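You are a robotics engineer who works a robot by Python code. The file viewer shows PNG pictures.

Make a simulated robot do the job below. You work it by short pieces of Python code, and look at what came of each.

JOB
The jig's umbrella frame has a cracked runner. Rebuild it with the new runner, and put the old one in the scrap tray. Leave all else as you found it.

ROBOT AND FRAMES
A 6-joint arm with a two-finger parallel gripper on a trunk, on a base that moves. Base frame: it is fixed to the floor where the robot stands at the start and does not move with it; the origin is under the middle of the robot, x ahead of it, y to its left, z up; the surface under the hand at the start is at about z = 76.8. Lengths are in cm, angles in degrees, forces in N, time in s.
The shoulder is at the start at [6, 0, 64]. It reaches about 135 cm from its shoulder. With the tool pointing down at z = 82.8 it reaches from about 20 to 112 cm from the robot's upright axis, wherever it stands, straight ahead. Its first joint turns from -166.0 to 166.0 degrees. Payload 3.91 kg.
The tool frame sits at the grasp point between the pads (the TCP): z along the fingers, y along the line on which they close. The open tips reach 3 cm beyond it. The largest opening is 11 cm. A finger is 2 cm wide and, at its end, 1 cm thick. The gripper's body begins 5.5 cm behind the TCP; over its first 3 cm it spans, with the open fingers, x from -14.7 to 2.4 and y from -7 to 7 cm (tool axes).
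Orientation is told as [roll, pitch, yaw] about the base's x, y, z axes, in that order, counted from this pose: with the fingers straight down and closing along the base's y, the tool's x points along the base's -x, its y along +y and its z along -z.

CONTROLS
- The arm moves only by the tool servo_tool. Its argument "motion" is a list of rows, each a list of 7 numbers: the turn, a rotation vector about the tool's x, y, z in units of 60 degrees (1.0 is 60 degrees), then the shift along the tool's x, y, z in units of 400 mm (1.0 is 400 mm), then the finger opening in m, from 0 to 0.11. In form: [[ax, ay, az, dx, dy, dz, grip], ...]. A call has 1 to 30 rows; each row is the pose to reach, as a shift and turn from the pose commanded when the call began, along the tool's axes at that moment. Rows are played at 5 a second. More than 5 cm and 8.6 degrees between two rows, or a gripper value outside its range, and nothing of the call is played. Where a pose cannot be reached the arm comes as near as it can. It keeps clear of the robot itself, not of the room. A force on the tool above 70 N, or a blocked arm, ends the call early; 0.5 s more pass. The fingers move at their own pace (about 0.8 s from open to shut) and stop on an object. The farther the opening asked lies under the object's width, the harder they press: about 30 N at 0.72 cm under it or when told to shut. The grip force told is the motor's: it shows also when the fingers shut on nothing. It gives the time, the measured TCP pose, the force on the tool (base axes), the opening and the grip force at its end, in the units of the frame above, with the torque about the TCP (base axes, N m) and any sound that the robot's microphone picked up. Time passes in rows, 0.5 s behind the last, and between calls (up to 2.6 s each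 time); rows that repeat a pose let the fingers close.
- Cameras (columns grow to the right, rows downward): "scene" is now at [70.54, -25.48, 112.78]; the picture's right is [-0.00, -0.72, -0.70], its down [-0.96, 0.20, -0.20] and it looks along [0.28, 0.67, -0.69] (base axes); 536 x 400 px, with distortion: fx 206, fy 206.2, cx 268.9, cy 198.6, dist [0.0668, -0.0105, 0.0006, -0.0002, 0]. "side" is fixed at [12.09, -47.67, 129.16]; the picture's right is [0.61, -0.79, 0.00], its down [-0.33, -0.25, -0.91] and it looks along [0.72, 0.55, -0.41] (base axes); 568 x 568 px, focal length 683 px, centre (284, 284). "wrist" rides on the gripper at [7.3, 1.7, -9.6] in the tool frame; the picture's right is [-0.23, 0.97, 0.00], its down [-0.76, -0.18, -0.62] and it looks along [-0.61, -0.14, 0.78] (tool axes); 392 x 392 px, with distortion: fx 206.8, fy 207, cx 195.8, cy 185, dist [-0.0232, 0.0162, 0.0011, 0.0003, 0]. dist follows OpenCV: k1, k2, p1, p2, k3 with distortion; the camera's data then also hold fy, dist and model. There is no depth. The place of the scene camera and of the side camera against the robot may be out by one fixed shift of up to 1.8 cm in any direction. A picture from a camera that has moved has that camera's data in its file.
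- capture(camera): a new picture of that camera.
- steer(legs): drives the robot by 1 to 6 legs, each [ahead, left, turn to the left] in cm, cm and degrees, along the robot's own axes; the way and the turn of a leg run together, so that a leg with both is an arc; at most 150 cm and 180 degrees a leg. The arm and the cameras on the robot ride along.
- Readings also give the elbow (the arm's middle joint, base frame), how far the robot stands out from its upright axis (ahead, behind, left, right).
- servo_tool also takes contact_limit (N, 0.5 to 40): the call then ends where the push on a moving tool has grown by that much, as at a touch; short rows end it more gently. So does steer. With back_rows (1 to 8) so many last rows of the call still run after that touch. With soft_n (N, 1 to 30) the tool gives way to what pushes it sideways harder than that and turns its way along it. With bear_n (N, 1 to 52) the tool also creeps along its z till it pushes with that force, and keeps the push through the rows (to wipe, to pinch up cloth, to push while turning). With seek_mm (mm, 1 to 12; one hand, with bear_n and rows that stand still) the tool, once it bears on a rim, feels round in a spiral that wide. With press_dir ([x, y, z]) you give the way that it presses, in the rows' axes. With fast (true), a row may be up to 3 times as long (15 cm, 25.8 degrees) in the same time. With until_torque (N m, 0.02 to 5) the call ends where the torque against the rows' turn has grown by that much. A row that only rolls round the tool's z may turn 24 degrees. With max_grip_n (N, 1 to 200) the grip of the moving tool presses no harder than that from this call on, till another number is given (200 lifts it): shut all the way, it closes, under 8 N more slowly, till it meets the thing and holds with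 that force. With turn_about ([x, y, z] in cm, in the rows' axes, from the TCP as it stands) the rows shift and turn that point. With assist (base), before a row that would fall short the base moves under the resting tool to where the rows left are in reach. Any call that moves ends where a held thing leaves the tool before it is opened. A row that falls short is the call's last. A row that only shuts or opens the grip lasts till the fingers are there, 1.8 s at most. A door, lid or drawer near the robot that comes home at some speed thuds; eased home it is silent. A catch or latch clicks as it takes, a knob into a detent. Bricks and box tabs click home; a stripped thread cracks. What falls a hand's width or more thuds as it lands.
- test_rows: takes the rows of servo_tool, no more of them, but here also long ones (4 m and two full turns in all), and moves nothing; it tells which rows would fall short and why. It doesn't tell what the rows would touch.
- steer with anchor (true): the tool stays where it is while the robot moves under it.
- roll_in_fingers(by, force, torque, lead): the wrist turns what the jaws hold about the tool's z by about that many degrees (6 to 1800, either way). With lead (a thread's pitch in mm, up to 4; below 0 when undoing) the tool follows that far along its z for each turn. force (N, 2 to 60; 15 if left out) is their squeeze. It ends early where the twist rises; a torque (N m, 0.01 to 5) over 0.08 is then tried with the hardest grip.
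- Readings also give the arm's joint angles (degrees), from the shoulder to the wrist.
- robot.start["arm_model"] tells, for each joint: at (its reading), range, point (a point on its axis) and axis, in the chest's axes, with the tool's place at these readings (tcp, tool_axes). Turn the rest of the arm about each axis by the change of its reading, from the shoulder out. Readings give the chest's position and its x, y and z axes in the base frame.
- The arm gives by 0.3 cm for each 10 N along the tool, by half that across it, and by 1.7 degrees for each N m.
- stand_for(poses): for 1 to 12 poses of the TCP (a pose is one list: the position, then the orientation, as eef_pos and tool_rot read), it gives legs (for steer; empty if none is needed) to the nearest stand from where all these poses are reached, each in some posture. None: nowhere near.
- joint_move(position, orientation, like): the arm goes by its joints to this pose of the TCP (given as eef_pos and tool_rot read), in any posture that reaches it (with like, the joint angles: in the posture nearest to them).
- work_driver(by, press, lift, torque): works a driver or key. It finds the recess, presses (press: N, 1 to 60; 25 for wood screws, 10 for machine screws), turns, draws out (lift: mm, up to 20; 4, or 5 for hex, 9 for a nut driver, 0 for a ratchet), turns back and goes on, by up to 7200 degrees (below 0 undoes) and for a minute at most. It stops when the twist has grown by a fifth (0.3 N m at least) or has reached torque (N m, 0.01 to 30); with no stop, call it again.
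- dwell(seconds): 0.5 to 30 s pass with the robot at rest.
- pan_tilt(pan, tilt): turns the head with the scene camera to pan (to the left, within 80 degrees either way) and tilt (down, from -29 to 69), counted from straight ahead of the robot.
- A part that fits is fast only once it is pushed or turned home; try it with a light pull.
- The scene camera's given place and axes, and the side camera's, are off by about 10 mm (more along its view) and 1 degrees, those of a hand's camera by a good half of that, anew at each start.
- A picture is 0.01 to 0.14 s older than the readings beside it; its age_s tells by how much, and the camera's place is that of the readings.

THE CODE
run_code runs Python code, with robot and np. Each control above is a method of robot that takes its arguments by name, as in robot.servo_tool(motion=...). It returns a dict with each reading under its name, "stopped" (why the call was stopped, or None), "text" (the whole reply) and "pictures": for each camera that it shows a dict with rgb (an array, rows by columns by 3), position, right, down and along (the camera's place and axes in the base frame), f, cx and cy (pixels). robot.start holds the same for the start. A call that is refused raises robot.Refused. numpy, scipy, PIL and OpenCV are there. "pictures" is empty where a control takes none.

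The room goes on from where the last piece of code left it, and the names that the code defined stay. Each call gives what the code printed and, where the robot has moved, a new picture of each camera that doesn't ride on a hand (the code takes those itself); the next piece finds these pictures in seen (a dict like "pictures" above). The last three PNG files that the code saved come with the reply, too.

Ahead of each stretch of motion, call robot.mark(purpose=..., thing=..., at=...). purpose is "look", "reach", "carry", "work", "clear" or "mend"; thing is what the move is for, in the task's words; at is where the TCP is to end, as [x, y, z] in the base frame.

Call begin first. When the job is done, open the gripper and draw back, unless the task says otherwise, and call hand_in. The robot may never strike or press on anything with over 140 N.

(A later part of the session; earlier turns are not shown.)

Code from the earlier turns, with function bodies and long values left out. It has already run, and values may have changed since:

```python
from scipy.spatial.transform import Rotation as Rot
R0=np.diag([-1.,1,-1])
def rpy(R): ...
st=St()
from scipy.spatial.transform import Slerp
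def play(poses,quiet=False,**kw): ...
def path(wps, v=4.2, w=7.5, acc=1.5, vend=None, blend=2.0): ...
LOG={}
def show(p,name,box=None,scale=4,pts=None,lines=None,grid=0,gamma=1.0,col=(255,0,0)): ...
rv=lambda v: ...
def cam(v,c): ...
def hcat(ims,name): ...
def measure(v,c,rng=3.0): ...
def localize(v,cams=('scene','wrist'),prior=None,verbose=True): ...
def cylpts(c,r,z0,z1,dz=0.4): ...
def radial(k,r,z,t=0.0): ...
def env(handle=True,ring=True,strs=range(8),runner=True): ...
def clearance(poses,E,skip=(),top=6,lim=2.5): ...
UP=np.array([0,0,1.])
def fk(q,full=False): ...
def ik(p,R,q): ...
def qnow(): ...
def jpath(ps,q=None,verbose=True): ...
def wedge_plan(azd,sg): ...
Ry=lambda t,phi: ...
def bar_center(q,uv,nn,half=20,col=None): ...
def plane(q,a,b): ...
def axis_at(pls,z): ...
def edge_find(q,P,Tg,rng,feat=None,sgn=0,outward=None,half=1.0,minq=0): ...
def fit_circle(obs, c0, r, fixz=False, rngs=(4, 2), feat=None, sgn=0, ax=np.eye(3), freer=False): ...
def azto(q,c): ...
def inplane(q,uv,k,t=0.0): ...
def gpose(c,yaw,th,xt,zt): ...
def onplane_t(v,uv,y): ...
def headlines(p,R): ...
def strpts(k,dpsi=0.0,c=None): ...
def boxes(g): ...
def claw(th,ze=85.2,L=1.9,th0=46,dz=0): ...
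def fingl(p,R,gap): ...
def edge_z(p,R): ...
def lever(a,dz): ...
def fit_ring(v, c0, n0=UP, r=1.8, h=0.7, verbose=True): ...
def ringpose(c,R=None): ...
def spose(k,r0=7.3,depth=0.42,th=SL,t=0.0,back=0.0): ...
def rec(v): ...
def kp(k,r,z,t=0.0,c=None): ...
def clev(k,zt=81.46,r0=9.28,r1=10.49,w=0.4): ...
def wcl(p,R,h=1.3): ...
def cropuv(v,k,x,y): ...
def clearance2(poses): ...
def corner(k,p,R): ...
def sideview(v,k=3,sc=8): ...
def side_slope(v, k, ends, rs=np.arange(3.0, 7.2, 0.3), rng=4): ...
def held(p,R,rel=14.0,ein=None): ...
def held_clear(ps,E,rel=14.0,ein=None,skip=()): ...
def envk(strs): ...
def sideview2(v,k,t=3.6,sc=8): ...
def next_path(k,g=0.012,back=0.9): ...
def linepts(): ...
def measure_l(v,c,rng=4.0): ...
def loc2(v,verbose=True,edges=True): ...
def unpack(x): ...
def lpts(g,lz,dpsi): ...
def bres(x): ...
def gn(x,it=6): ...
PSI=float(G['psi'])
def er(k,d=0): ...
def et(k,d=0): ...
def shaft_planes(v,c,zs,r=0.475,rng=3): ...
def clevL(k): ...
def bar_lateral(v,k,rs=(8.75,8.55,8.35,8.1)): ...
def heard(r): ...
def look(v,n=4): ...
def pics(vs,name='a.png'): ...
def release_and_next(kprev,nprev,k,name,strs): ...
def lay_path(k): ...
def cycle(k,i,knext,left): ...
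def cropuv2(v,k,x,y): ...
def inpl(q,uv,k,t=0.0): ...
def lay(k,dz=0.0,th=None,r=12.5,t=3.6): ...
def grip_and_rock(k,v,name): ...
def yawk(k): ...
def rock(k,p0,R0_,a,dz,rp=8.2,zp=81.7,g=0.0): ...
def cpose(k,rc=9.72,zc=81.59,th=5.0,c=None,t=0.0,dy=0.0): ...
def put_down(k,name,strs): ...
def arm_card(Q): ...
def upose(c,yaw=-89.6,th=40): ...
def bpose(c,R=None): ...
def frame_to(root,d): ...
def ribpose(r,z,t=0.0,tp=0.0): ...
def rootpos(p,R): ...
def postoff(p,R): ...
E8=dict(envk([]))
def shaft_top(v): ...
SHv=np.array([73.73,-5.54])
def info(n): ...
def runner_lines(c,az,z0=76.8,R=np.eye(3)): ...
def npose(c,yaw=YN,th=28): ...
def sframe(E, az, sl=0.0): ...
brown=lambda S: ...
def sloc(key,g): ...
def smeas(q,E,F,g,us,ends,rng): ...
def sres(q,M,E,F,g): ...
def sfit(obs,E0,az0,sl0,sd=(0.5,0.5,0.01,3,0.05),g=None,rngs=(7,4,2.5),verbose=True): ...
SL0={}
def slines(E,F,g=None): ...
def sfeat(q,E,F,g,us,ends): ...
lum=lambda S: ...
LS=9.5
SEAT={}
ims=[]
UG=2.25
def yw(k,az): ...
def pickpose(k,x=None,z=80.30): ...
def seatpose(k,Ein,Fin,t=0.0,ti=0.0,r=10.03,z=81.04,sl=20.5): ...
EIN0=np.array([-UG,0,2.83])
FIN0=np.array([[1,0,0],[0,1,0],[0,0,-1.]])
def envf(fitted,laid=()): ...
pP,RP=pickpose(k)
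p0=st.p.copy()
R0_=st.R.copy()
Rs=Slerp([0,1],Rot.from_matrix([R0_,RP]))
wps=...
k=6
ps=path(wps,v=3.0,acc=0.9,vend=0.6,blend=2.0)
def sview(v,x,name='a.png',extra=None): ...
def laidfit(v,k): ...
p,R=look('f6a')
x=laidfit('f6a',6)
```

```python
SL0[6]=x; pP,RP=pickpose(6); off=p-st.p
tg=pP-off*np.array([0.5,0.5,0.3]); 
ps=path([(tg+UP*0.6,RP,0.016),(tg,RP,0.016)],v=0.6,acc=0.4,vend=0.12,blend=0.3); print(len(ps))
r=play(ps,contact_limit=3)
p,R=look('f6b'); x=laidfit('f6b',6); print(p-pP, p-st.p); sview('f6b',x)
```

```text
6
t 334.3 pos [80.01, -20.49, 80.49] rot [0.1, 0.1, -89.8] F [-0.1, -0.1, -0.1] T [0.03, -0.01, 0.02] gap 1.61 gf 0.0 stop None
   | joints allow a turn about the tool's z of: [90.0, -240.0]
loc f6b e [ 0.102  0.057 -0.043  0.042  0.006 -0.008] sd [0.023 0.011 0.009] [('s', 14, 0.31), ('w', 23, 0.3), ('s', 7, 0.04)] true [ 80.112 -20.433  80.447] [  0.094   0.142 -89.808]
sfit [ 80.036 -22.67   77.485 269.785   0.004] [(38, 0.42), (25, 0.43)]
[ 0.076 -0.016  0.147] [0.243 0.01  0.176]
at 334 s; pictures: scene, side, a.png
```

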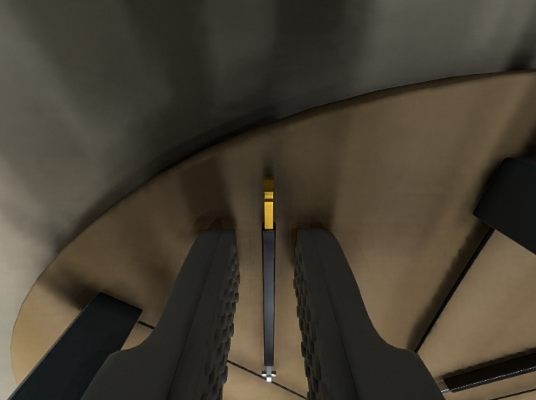

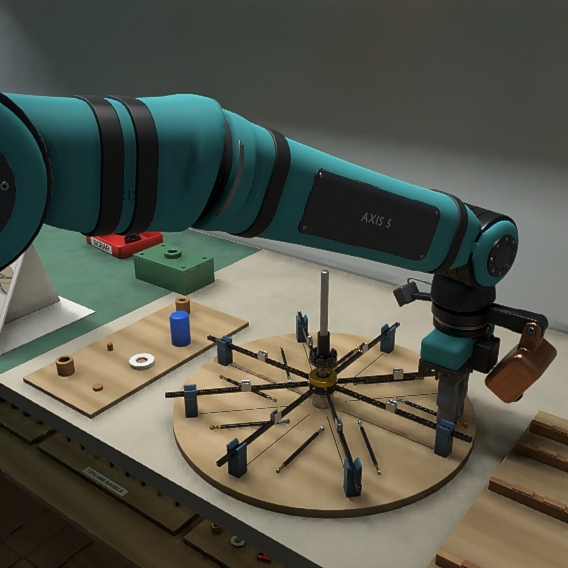

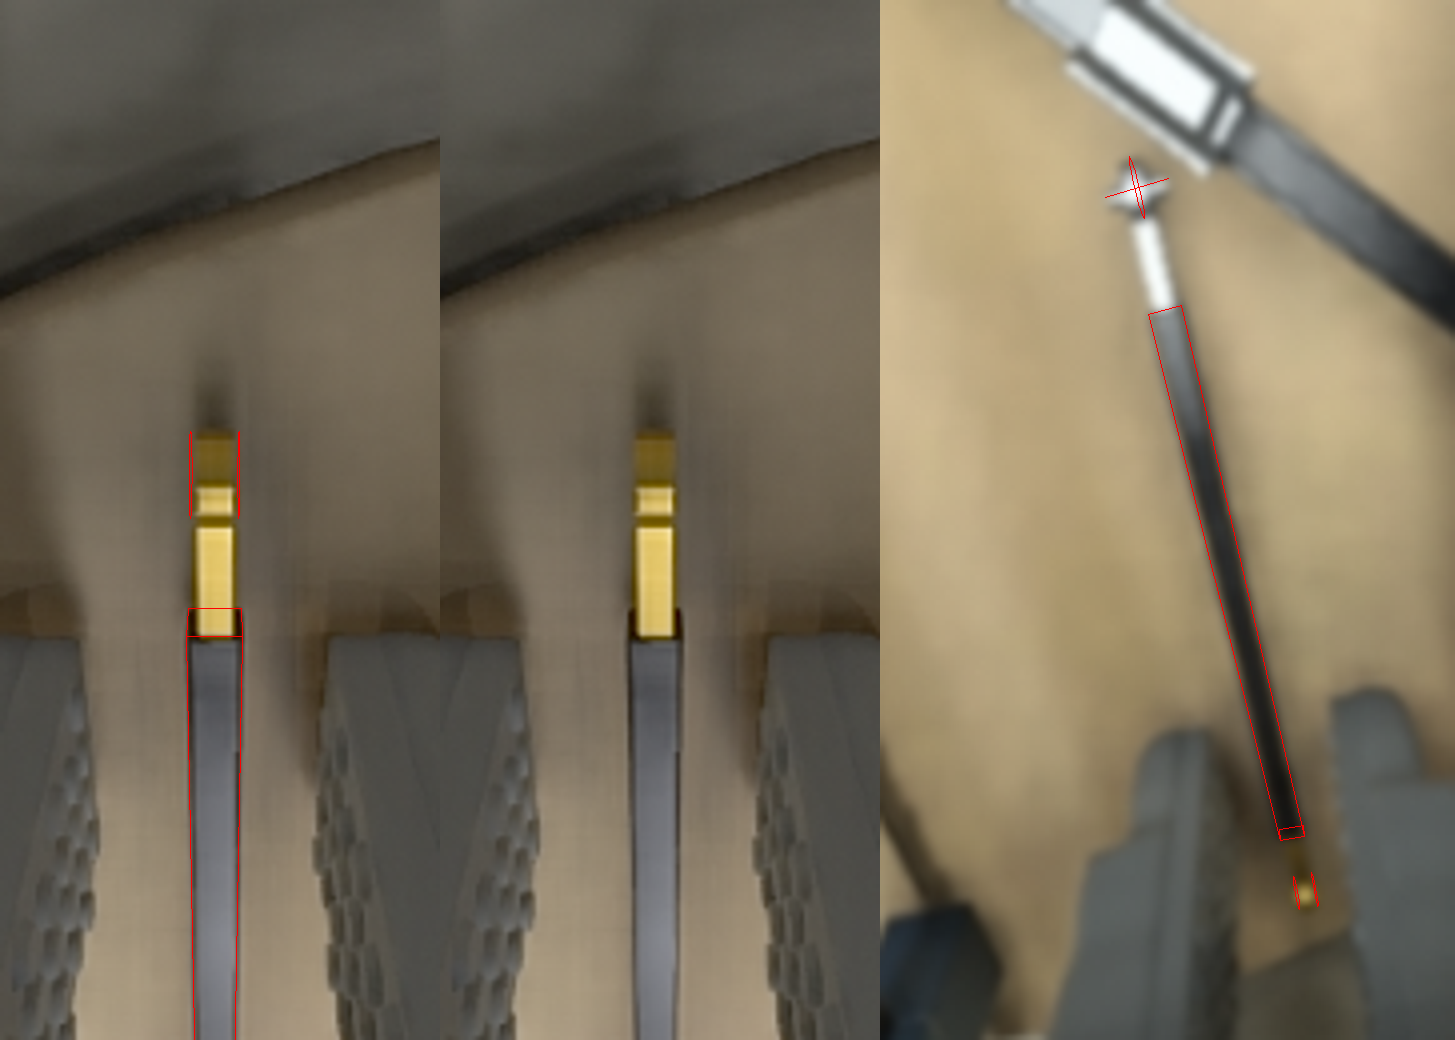

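```python
p0=st.p.copy()
r=play([(p0+[0,0,-0.1],RP,0.016),(p0+[0,0,-0.18],RP,0.016)],contact_limit=3)
if not r['stopped']:
    r=play([(st.p,st.R,0.0)])
def heldfit(v,p,R,Ein=EIN0,Fin=FIN0,sdz=0.06,sds=0.15,verbose=True):
    E=p+R@Ein; F=R@Fin; az=np.degrees(np.arctan2(-F[1,0],-F[0,0])); sl=np.degrees(np.arcsin(F[2,0]))
    obs=[(cam(v,'scene'),[1.2],'oe'),(cam(v,'wrist'),np.arange(4,8.2,0.35),'i')]
    x,Ms=sfit(obs,E,az,sl,sd=(.1,.1,sdz,.7,sds),rngs=(4,2.5,2),verbose=verbose); F=sframe(0,*x[3:])
    return x,R.T@(x[:3]-p),R.T@F
p,R=look('f6c'); x,Ein,Fin=heldfit('f6c',p,R,R.T@(SL0[6][:3]-p)*[1,0,1],FIN0); print(p-pP, p-st.p,Ein,Ein+Fin[:,0]*LS); sview('f6c',x)
```

```text
t 334.8 pos [80.15, -20.4, 80.36] rot [0.1, 0.1, -89.8] F [-0.4, 0.5, -0.3] T [0.01, 0.0, -0.01] gap 1.61 gf 0.1 stop None
   | joints allow a turn about the tool's z of: [90.0, -240.0]
t 335.6 pos [80.01, -20.35, 80.24] rot [0.0, 0.2, -89.8] F [0.4, 0.5, 0.3] T [0.0, -0.01, -0.01] gap 0.28 gf 30.1 stop None
   | mean force: [0.36, -0.08, 0.48]
   | joints allow a turn about the tool's z of: [90.0, -240.0]
loc f6c e [ 0.064 -0.029 -0.012  0.032 -0.002 -0.02 ] sd [0.022 0.009 0.009] [('s', 10, 0.24), ('w', 23, 0.2), ('s', 2, 0.04)] true [ 80.074 -20.379  80.228] [  0.002   0.232 -89.82 ]
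sfit [ 80.066 -22.622  77.534 -90.054   0.228] [(14, 0.32), (27, 0.36)]
[ 0.038  0.038 -0.072] [0.205 0.065 0.137] [-2.254 -0.014  2.685] [7.246 0.024 2.685]
at 336 s; pictures: scene, side, a.png
```

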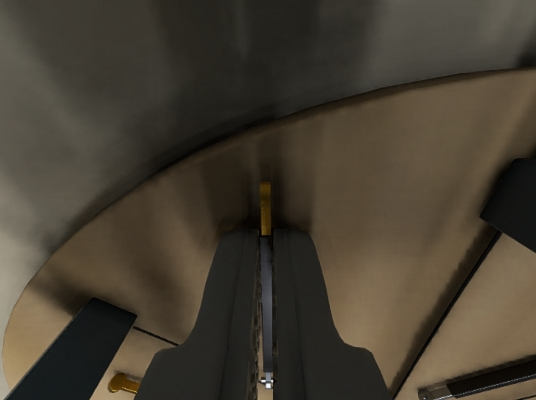

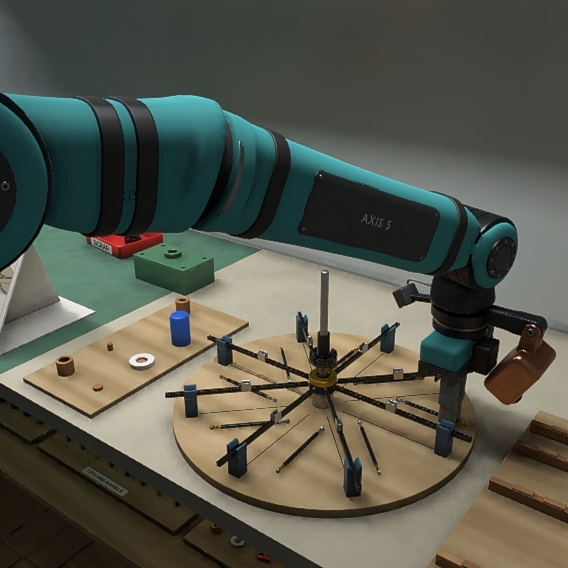

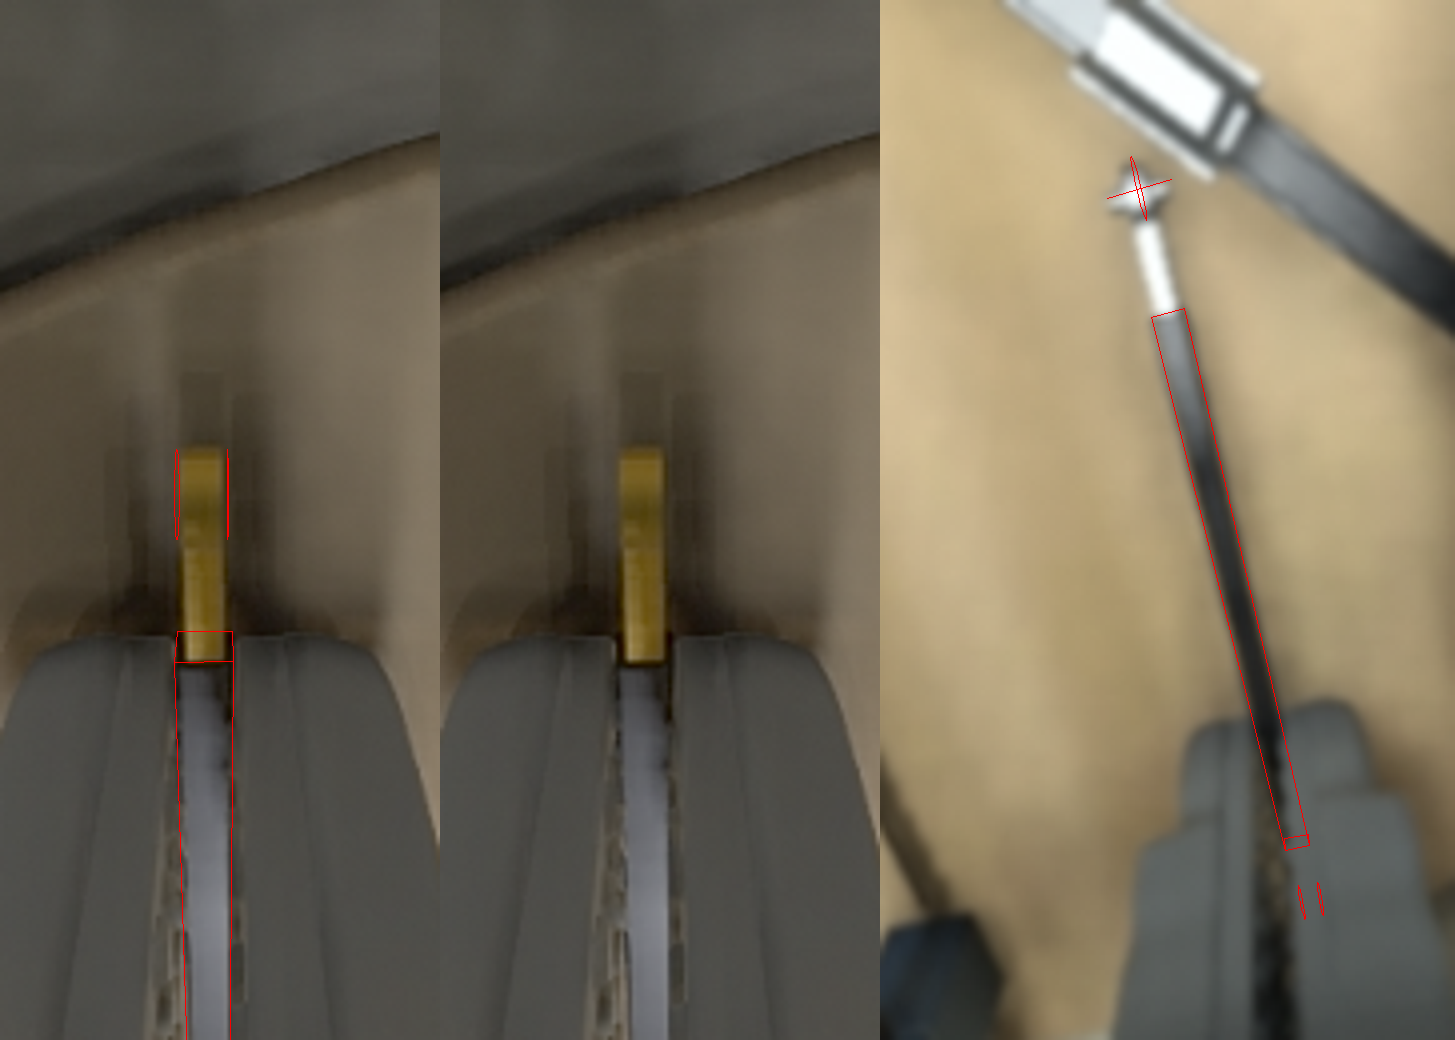

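```python
def carry_path(k,Ein,Fin,up=0.9,t=0.0):
    pS,RS=seatpose(k,Ein,Fin,t); p0=st.p.copy(); Ra=st.R.copy(); Rs=Slerp([0,1],Rot.from_matrix([Ra,RS]))
    pre=pS+UP*up+er(k)*0.08
    wps=[(p0+UP*1.5-et(k)*0.25+er(k)*0.15,Ra,0),(p0+UP*5.0-et(k)*0.6+er(k)*0.2,Rs(0.3).as_matrix(),0),(pre+UP*1.3+er(k)*1.3+et(k)*0.3,RS,0),(pre+UP*0.6+er(k)*0.15,RS,0),(pre,RS,0)]
    return wps,pS,RS
def hclear(ps,Ein,Fin,E):
    loc=np.vstack([np.outer(np.linspace(0,LS,30),[1,0,0]),[[LS,.2,0],[LS,-.2,0]]]); out={}
    for i,(p,R,g) in enumerate(ps):
        H=p+(Ein+loc@Fin.T)@R.T
        for n,P in E.items():
            if n in('card','hpeg'): continue
            d=np.linalg.norm(H[:,None]-P[None],axis=2).min()-0.3
            if d<out.get(n,(2,))[0]: out[n]=(round(float(d),2),i)
    print('held:',sorted((v,k) for k,v in out.items())[:5],'of',len(ps))
st.p,st.R=p.copy(),R.copy()
k=6; wps,pS,RS=carry_path(k,Ein,Fin)
pf=path(wps,v=0.3,blend=1.5); Ef=envf([]); hclear(pf,Ein,Fin,Ef); clearance([(a,b,0.003) for a,b,c in pf],Ef,top=4)
ps=path(wps,v=2.2,acc=0.7,vend=0.25,blend=1.5); print(len(ps)); Q=jpath(ps)
```

```text
held: [((-0.05, 48), 'runner'), ((0.37, 48), 'clevis'), ((0.46, 48), 'shaft'), ((0.57, 7), 'ribs')] of 49
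clear: [((0.9, 48), ('f-', 'clevis')), ((0.91, 48), ('f+', 'clevis')), ((1.43, 48), ('f+', 'ribs')), ((1.43, 48), ('f-', 'ribs'))]
13
q end [18. 14. 98. 20. 76. 65.] margin [145.  98.  49. 144.  38.  98.] maxstep [1. 1. 2. 4. 3. 2.] min|q5| 67.0
at 336 s; pictures: none, as the robot has not moved
```

```python
def carry_path(k,Ein,Fin,up=1.0,t=0.0,out=0.25):
    pS,RS=seatpose(k,Ein,Fin,t); p0=st.p.copy(); Ra=st.R.copy(); Rs=Slerp([0,1],Rot.from_matrix([Ra,RS]))
    pre=pS+UP*up+er(k)*out
    wps=[(p0+UP*1.5-et(k)*0.25+er(k)*0.15,Ra,0),(p0+UP*5.0-et(k)*0.6+er(k)*0.2,Rs(0.3).as_matrix(),0),(pre+UP*1.3+er(k)*1.2+et(k)*0.3,RS,0),(pre+UP*0.6+er(k)*0.15,RS,0),(pre,RS,0)]
    return wps,pS,RS
wps,pS,RS=carry_path(k,Ein,Fin)
ps=path(wps,v=2.2,acc=0.7,vend=0.22,blend=1.5)
robot.mark(purpose='carry',thing='stretcher',at=[float(x) for x in pS])
r=play(ps)
p,R=look('f6d'); x,Ein2,Fin2=heldfit('f6d',p,R,Ein,Fin); print(p-st.p,Ein2,Ein2+Fin2[:,0]*LS)
def rtz(k,X): d=X-np.r_[SHv,0]; return np.array([d@er(k),d@et(k),d[2]])
def where(k,p,R,Ein,Fin):
    a=rtz(k,p+R@Ein); b=rtz(k,p+R@(Ein+Fin[:,0]*LS)); print('outer',a.round(2),'inner',b.round(2)); return a,b
where(k,p,R,Ein,Fin); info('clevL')
sview('f6d',x,extra=clevL(k)+runner_lines(SHv,PSI,83.55)[4:])
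```

```text
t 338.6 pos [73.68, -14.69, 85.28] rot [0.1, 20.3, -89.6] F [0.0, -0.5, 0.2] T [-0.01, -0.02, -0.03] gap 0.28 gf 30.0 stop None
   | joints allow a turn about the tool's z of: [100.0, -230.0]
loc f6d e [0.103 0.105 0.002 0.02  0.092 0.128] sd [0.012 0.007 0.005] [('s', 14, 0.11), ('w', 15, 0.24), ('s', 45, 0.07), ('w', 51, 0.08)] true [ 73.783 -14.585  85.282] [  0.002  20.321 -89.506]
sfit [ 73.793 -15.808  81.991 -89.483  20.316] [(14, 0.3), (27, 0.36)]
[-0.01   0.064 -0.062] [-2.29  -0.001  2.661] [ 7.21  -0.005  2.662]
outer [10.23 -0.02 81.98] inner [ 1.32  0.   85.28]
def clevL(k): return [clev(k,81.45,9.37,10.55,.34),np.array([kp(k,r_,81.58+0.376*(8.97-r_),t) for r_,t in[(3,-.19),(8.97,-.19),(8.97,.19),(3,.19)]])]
at 339 s; pictures: scene, side, a.png
```

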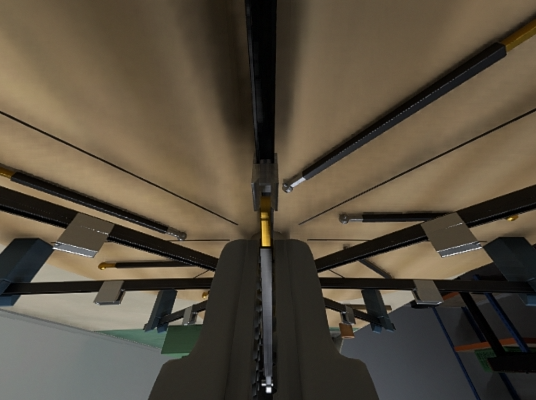

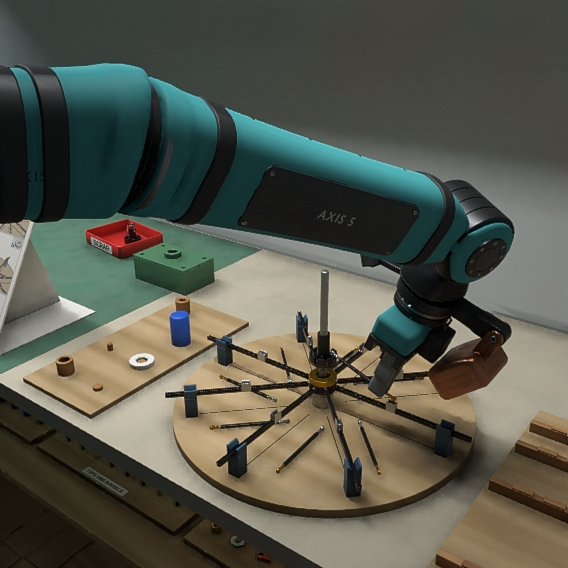

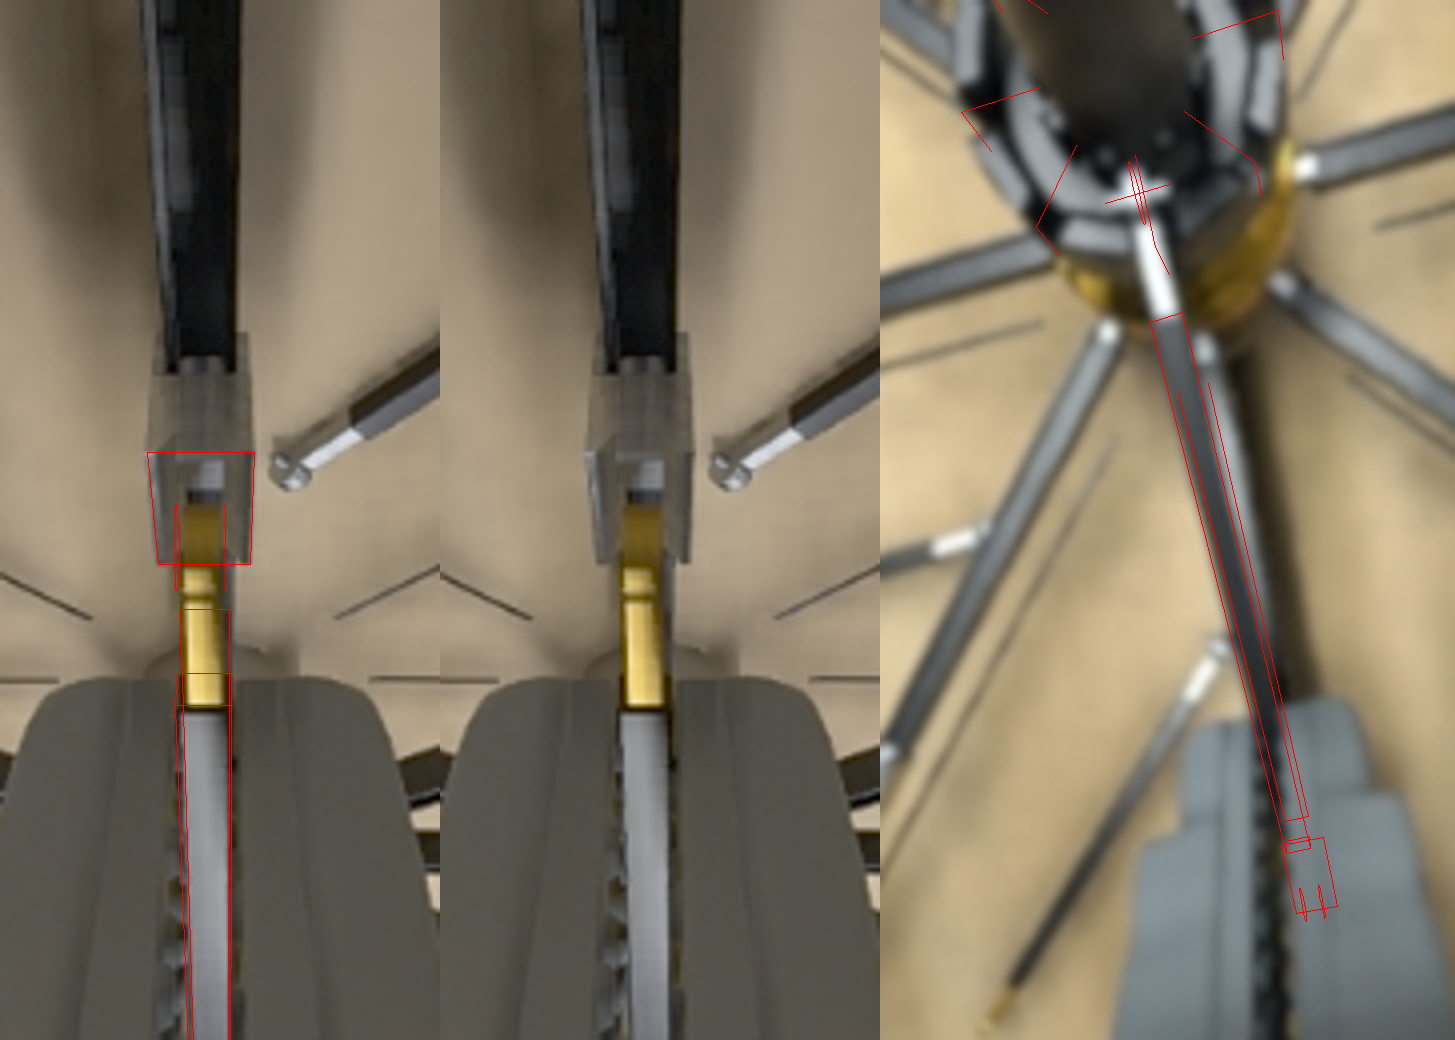

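```python
Ein=(Ein+Ein2)/2; Fin=Rot.from_matrix([Fin@np.diag([1,-1,1]),Fin2@np.diag([1,-1,1])]).mean().as_matrix()@np.diag([1,-1,1]) if np.linalg.det(Fin)<0 else Rot.from_matrix([Fin,Fin2]).mean().as_matrix()
print(np.linalg.det(Fin),Ein,Ein+Fin[:,0]*LS)
st.p,st.R=p.copy(),R.copy()
pS,RS=seatpose(k,Ein,Fin); print(pS-p, rpy(RS), rpy(R))
ps=path([(pS+UP*0.8+er(k)*0.04,RS,0),(pS+UP*0.5+er(k)*0.01,RS,0)],v=0.15,acc=0.3,vend=0.1,blend=0.1); print(len(ps))
r=play(ps,contact_limit=2.5); print(heard(r))
p,R=look('f6e'); x,Ein2,Fin2=heldfit('f6e',p,R,Ein,Fin); print(p-st.p,Ein2,Ein2+Fin2[:,0]*LS); where(k,p,R,Ein,Fin)
sview('f6e',x,extra=clevL(k)[:1]+runner_lines(SHv,PSI,83.55)[4:])
```

```text
-1.0 [-2.272 -0.008  2.673] [7.228 0.01  2.674]
[ 0.006  0.207 -0.942] [  0.045  20.504 -89.524] [  0.002  20.321 -89.506]
5
t 339.9 pos [73.81, -14.44, 84.85] rot [0.1, 20.3, -89.6] F [0.7, 0.3, 0.1] T [0.01, 0.0, 0.03] gap 0.28 gf 30.0 stop None
   | joints allow a turn about the tool's z of: [100.0, -230.0]
[]
loc f6e e [0.021 0.03  0.08  0.026 0.095 0.129] sd [0.012 0.006 0.005] [('s', 12, 0.12), ('w', 13, 0.22), ('s', 41, 0.08), ('w', 52, 0.08)] true [ 73.831 -14.41   84.93 ] [ -0.001  20.327 -89.506]
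sfit [ 73.837 -15.625  81.642 -89.482  20.305] [(14, 0.34), (24, 0.49)]
[ 0.042 -0.022  0.091] [-2.282 -0.004  2.661] [ 7.218 -0.008  2.664]
outer [10.07  0.04 81.63] inner [ 1.16  0.04 84.93]
at 340 s; pictures: scene, side, a.png
```

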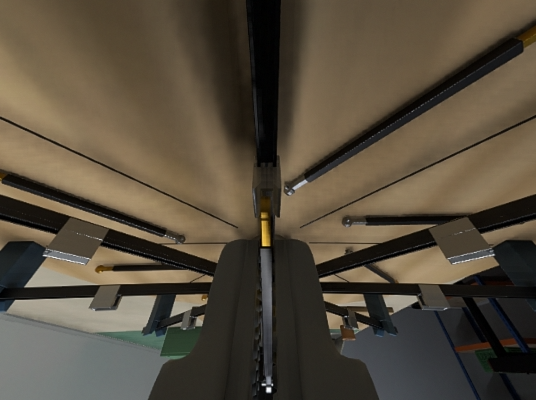

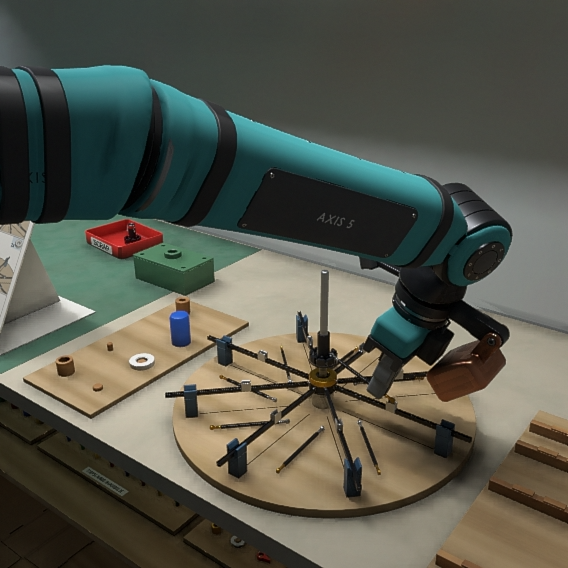

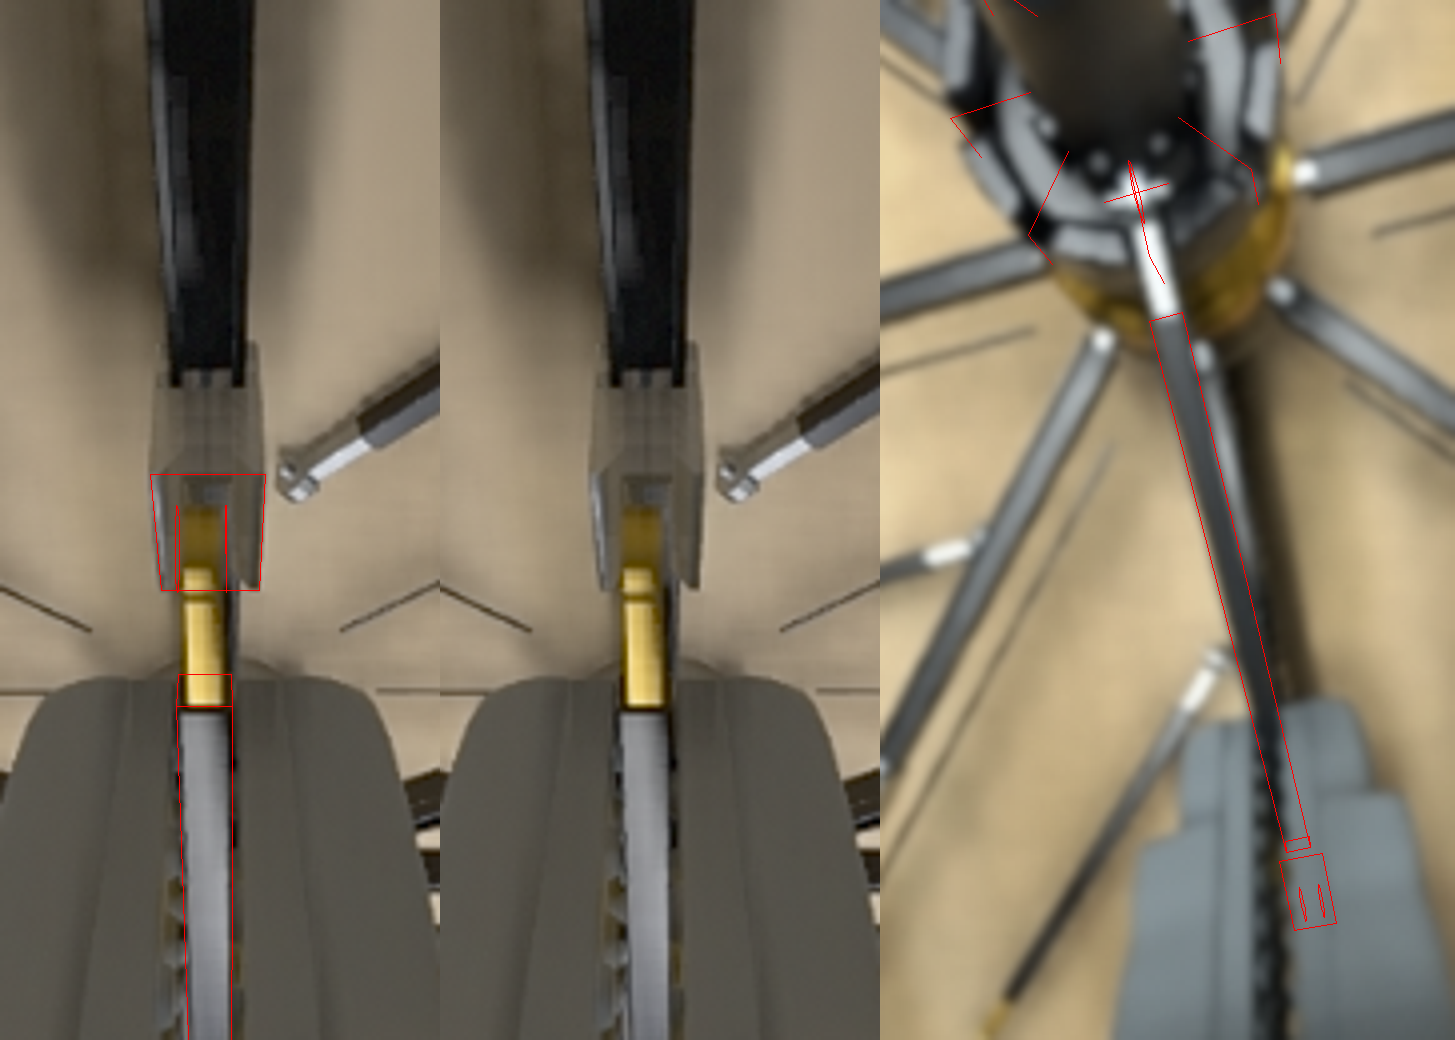

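```python
robot.mark(purpose='work',thing='stretcher',at=[float(x) for x in pS])
st.p=p.copy()
ps=[(p+(pS-p)*[min(1,s*2),min(1,s*2),0]*0.8+UP*(pS[2]-p[2])*s,RS,0) for s in(0.25,0.5,0.7,0.87,1.0,1.08)]
r=play(ps,contact_limit=4); print(heard(r))
p,R=look('f6f'); x,Ein2,Fin2=heldfit('f6f',p,R,Ein,Fin); print(p-st.p,Ein2,Ein2+Fin2[:,0]*LS); where(k,p,R,Ein,Fin)
sview('f6f',x,extra=clevL(k)[:1])
```

```text
t 341.8 pos [73.84, -14.44, 84.41] rot [0.0, 20.8, -89.6] F [0.3, -0.1, 1.7] T [0.01, -0.02, 0.01] gap 0.28 gf 29.7 stop stopped in row 6: the force on the tool changed by as much as was asked; the commanded pose now lies on the row's line, as far along as the tool got
   | joints allow a turn about the tool's z of: [100.0, -230.0]
   | stopped in row 6: the force on the tool changed by as much as was asked; the commanded pose now lies on the row's line, as far along as the tool got
[]
loc f6f e [-0.032  0.038 -0.027 -0.028  0.021  0.038] sd [0.012 0.007 0.005] [('s', 6, 0.11), ('w', 11, 0.21), ('s', 44, 0.07), ('w', 53, 0.07)] true [ 73.808 -14.402  84.383] [ -0.023  20.772 -89.57 ]
sfit [ 73.815 -15.598  81.089 -89.537  20.753] [(14, 0.44), (24, 0.48)]
[-0.032  0.038 -0.027] [-2.286 -0.001  2.655] [ 7.214 -0.006  2.659]
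outer [10.04  0.01 81.08] inner [ 1.16  0.02 84.45]
at 342 s; pictures: scene, side, a.png
```

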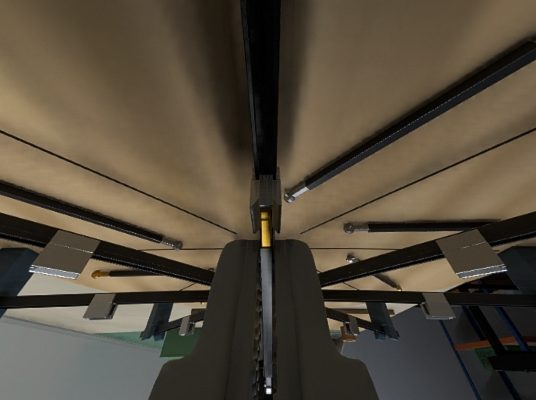

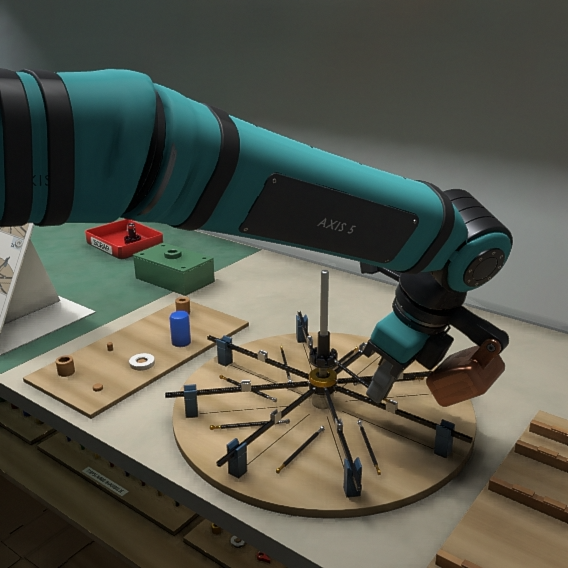

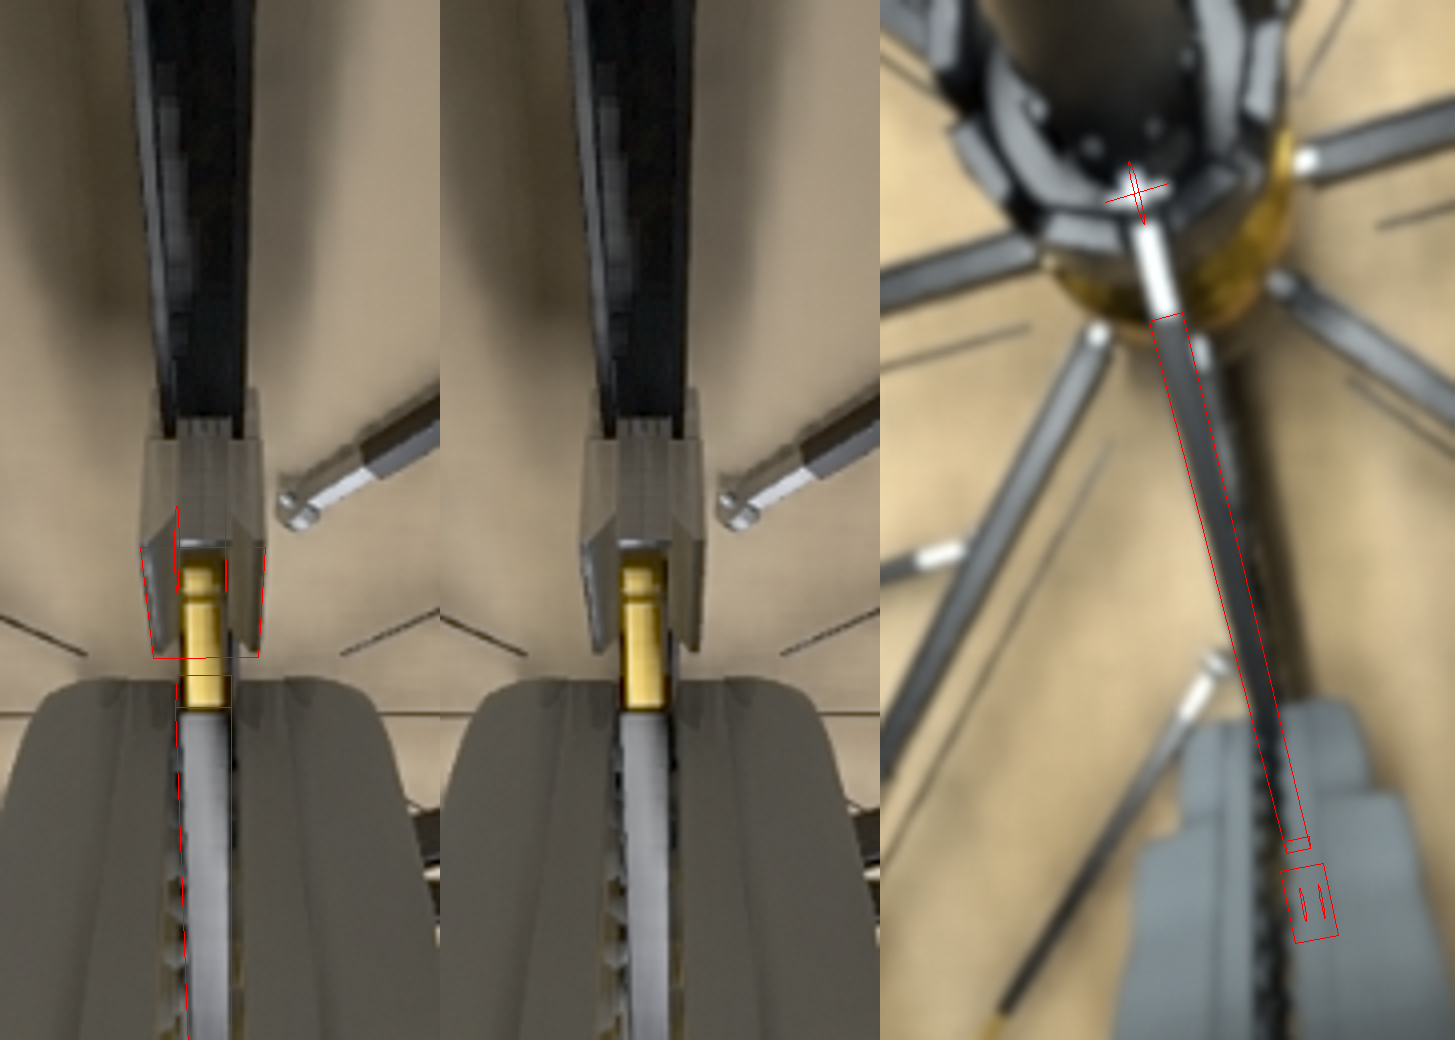

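```python
p0=st.p.copy(); Rn=rv(et(k)*-0.15)@st.R; print(rpy(st.R),rpy(Rn))
ps=[(p0-UP*z,Rn,0) for z in(0.06,0.12,0.18,0.24)]
r=play(ps,contact_limit=7); print(heard(r))
p,R=look('f6g'); x,Ein2,Fin2=heldfit('f6g',p,R,Ein,Fin); print(p-st.p,Ein2,Ein2+Fin2[:,0]*LS); where(k,p,R,Ein,Fin)
sview('f6g',x,extra=clevL(k)[:1])
```

```text
[  0.   20.8 -89.6] [ -0.    20.65 -89.6 ]
t 342.9 pos [73.8, -14.45, 84.4] rot [0.6, 20.9, -89.6] F [0.9, 0.6, 5.3] T [0.27, -0.02, -0.04] gap 0.28 gf 29.7 stop None
   | joints allow a turn about the tool's z of: [100.0, -230.0]
[]
loc f6g e [-0.041  0.041 -0.03  -0.156  0.072  0.163] sd [0.012 0.007 0.004] [('s', 5, 0.13), ('w', 12, 0.22), ('s', 44, 0.06), ('w', 53, 0.08)] true [ 73.759 -14.409  84.37 ] [  0.522  20.744 -89.465]
sfit [ 73.799 -15.612  81.069 -89.524  20.74 ] [(12, 0.39), (19, 0.33)]
[-0.081  0.031  0.2  ] [-2.295  0.004  2.661] [7.205 0.013 2.662]
outer [10.05 -0.01 81.07] inner [ 1.16 -0.02 84.43]
at 343 s; pictures: scene, side, a.png
```

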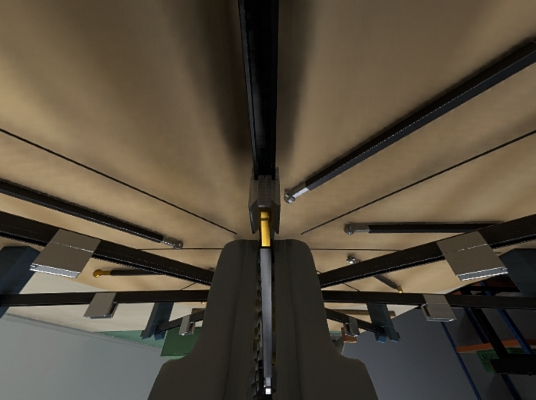

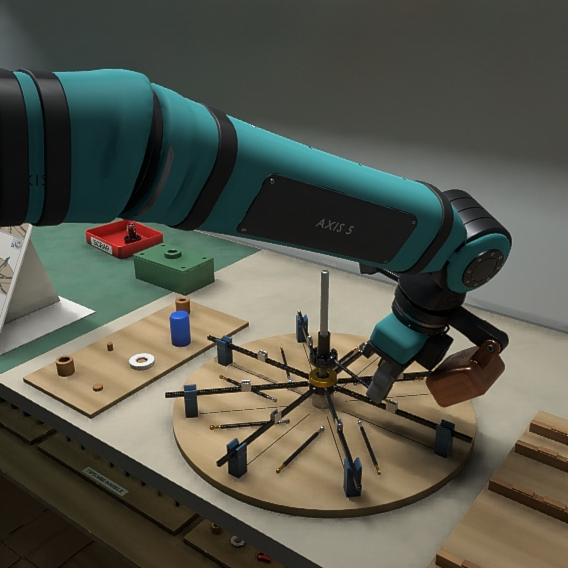

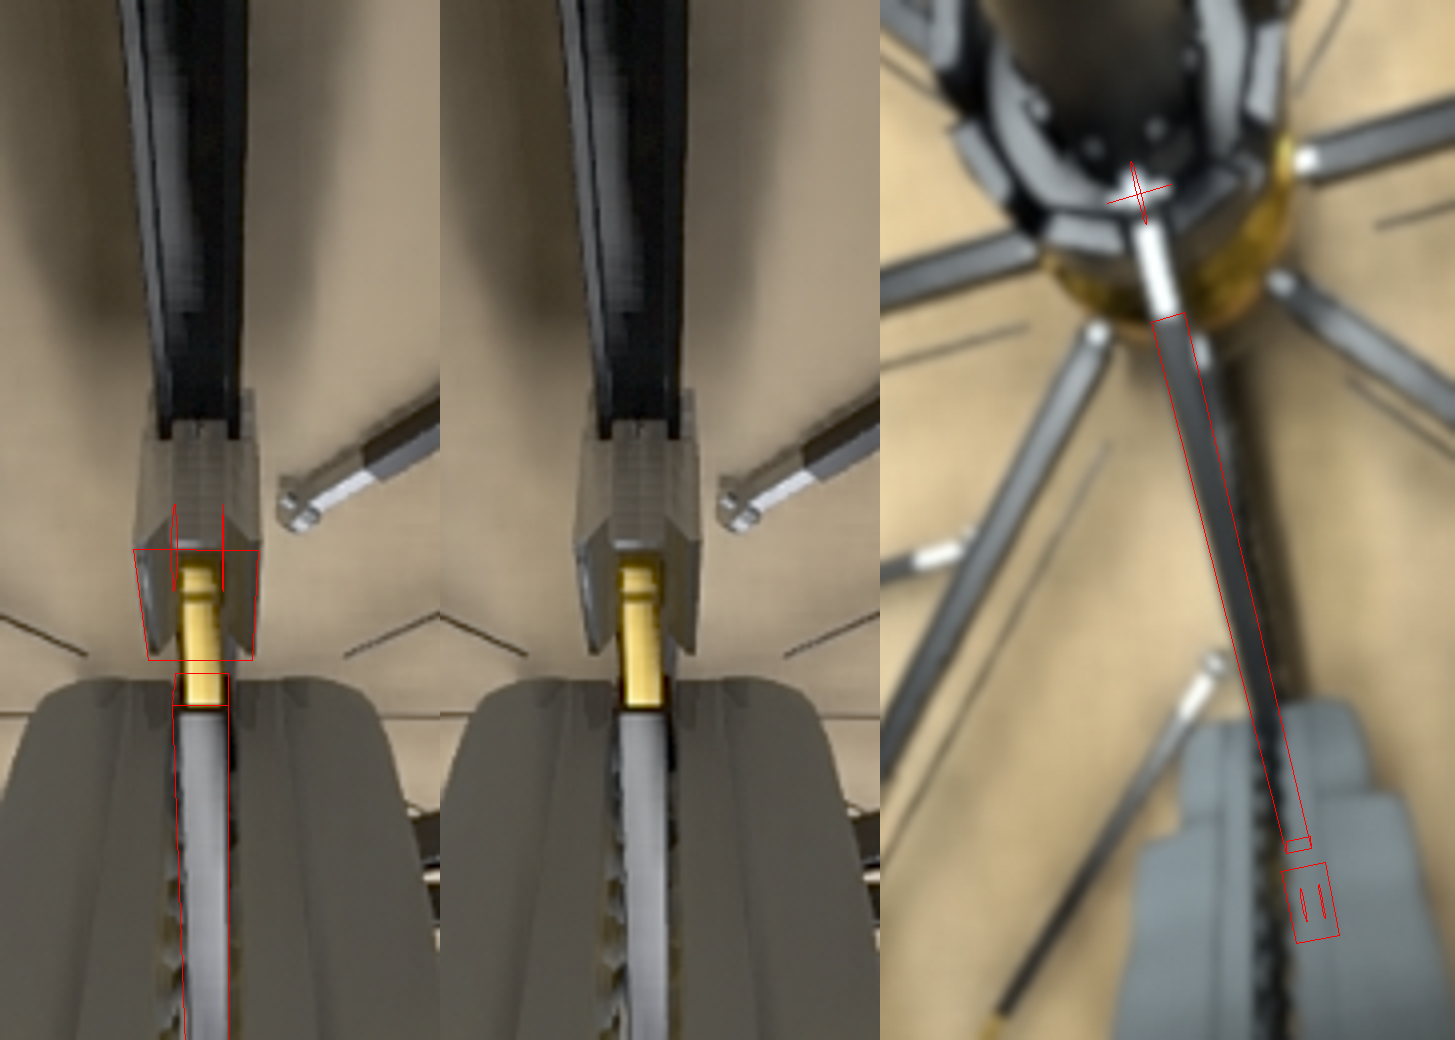

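```python
print(r['text'][:200]); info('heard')
p0=st.p.copy(); Ra=st.R.copy(); Ew=p0+Ra@Ein
def tipped(a,dz):
    Rr_=rv(et(k)*a); return (Ew+Rr_@(p0-Ew)-UP*dz,Rr_@Ra,0)
ps=[tipped(0.3,0.0),tipped(0.6,0.03),tipped(0.7,0.08),tipped(0.7,0.13)]
r=play(ps,contact_limit=7); print(heard(r))
p,R=look('f6h'); x,Ein2,Fin2=heldfit('f6h',p,R,Ein,Fin); print(p-st.p,Ein2,Ein2+Fin2[:,0]*LS); where(k,p,R,Ein,Fin)
sview('f6h',x,extra=clevL(k)[:1])
```

```text
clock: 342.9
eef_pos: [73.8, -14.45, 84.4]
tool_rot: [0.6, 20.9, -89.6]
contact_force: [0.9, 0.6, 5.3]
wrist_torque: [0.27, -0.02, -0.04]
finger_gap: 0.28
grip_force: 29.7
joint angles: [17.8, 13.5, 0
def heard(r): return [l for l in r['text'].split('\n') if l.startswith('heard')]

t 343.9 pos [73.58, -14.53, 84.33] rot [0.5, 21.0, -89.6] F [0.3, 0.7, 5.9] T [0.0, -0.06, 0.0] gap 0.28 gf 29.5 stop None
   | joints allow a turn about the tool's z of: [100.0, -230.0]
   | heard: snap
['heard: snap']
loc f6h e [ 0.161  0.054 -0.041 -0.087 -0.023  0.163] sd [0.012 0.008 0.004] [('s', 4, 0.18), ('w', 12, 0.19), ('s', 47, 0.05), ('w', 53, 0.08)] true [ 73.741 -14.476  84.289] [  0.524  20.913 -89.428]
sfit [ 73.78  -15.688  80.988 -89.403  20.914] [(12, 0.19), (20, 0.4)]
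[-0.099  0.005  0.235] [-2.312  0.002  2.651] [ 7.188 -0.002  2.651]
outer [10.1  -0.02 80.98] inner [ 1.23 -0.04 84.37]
at 344 s; pictures: scene, side, a.png
```

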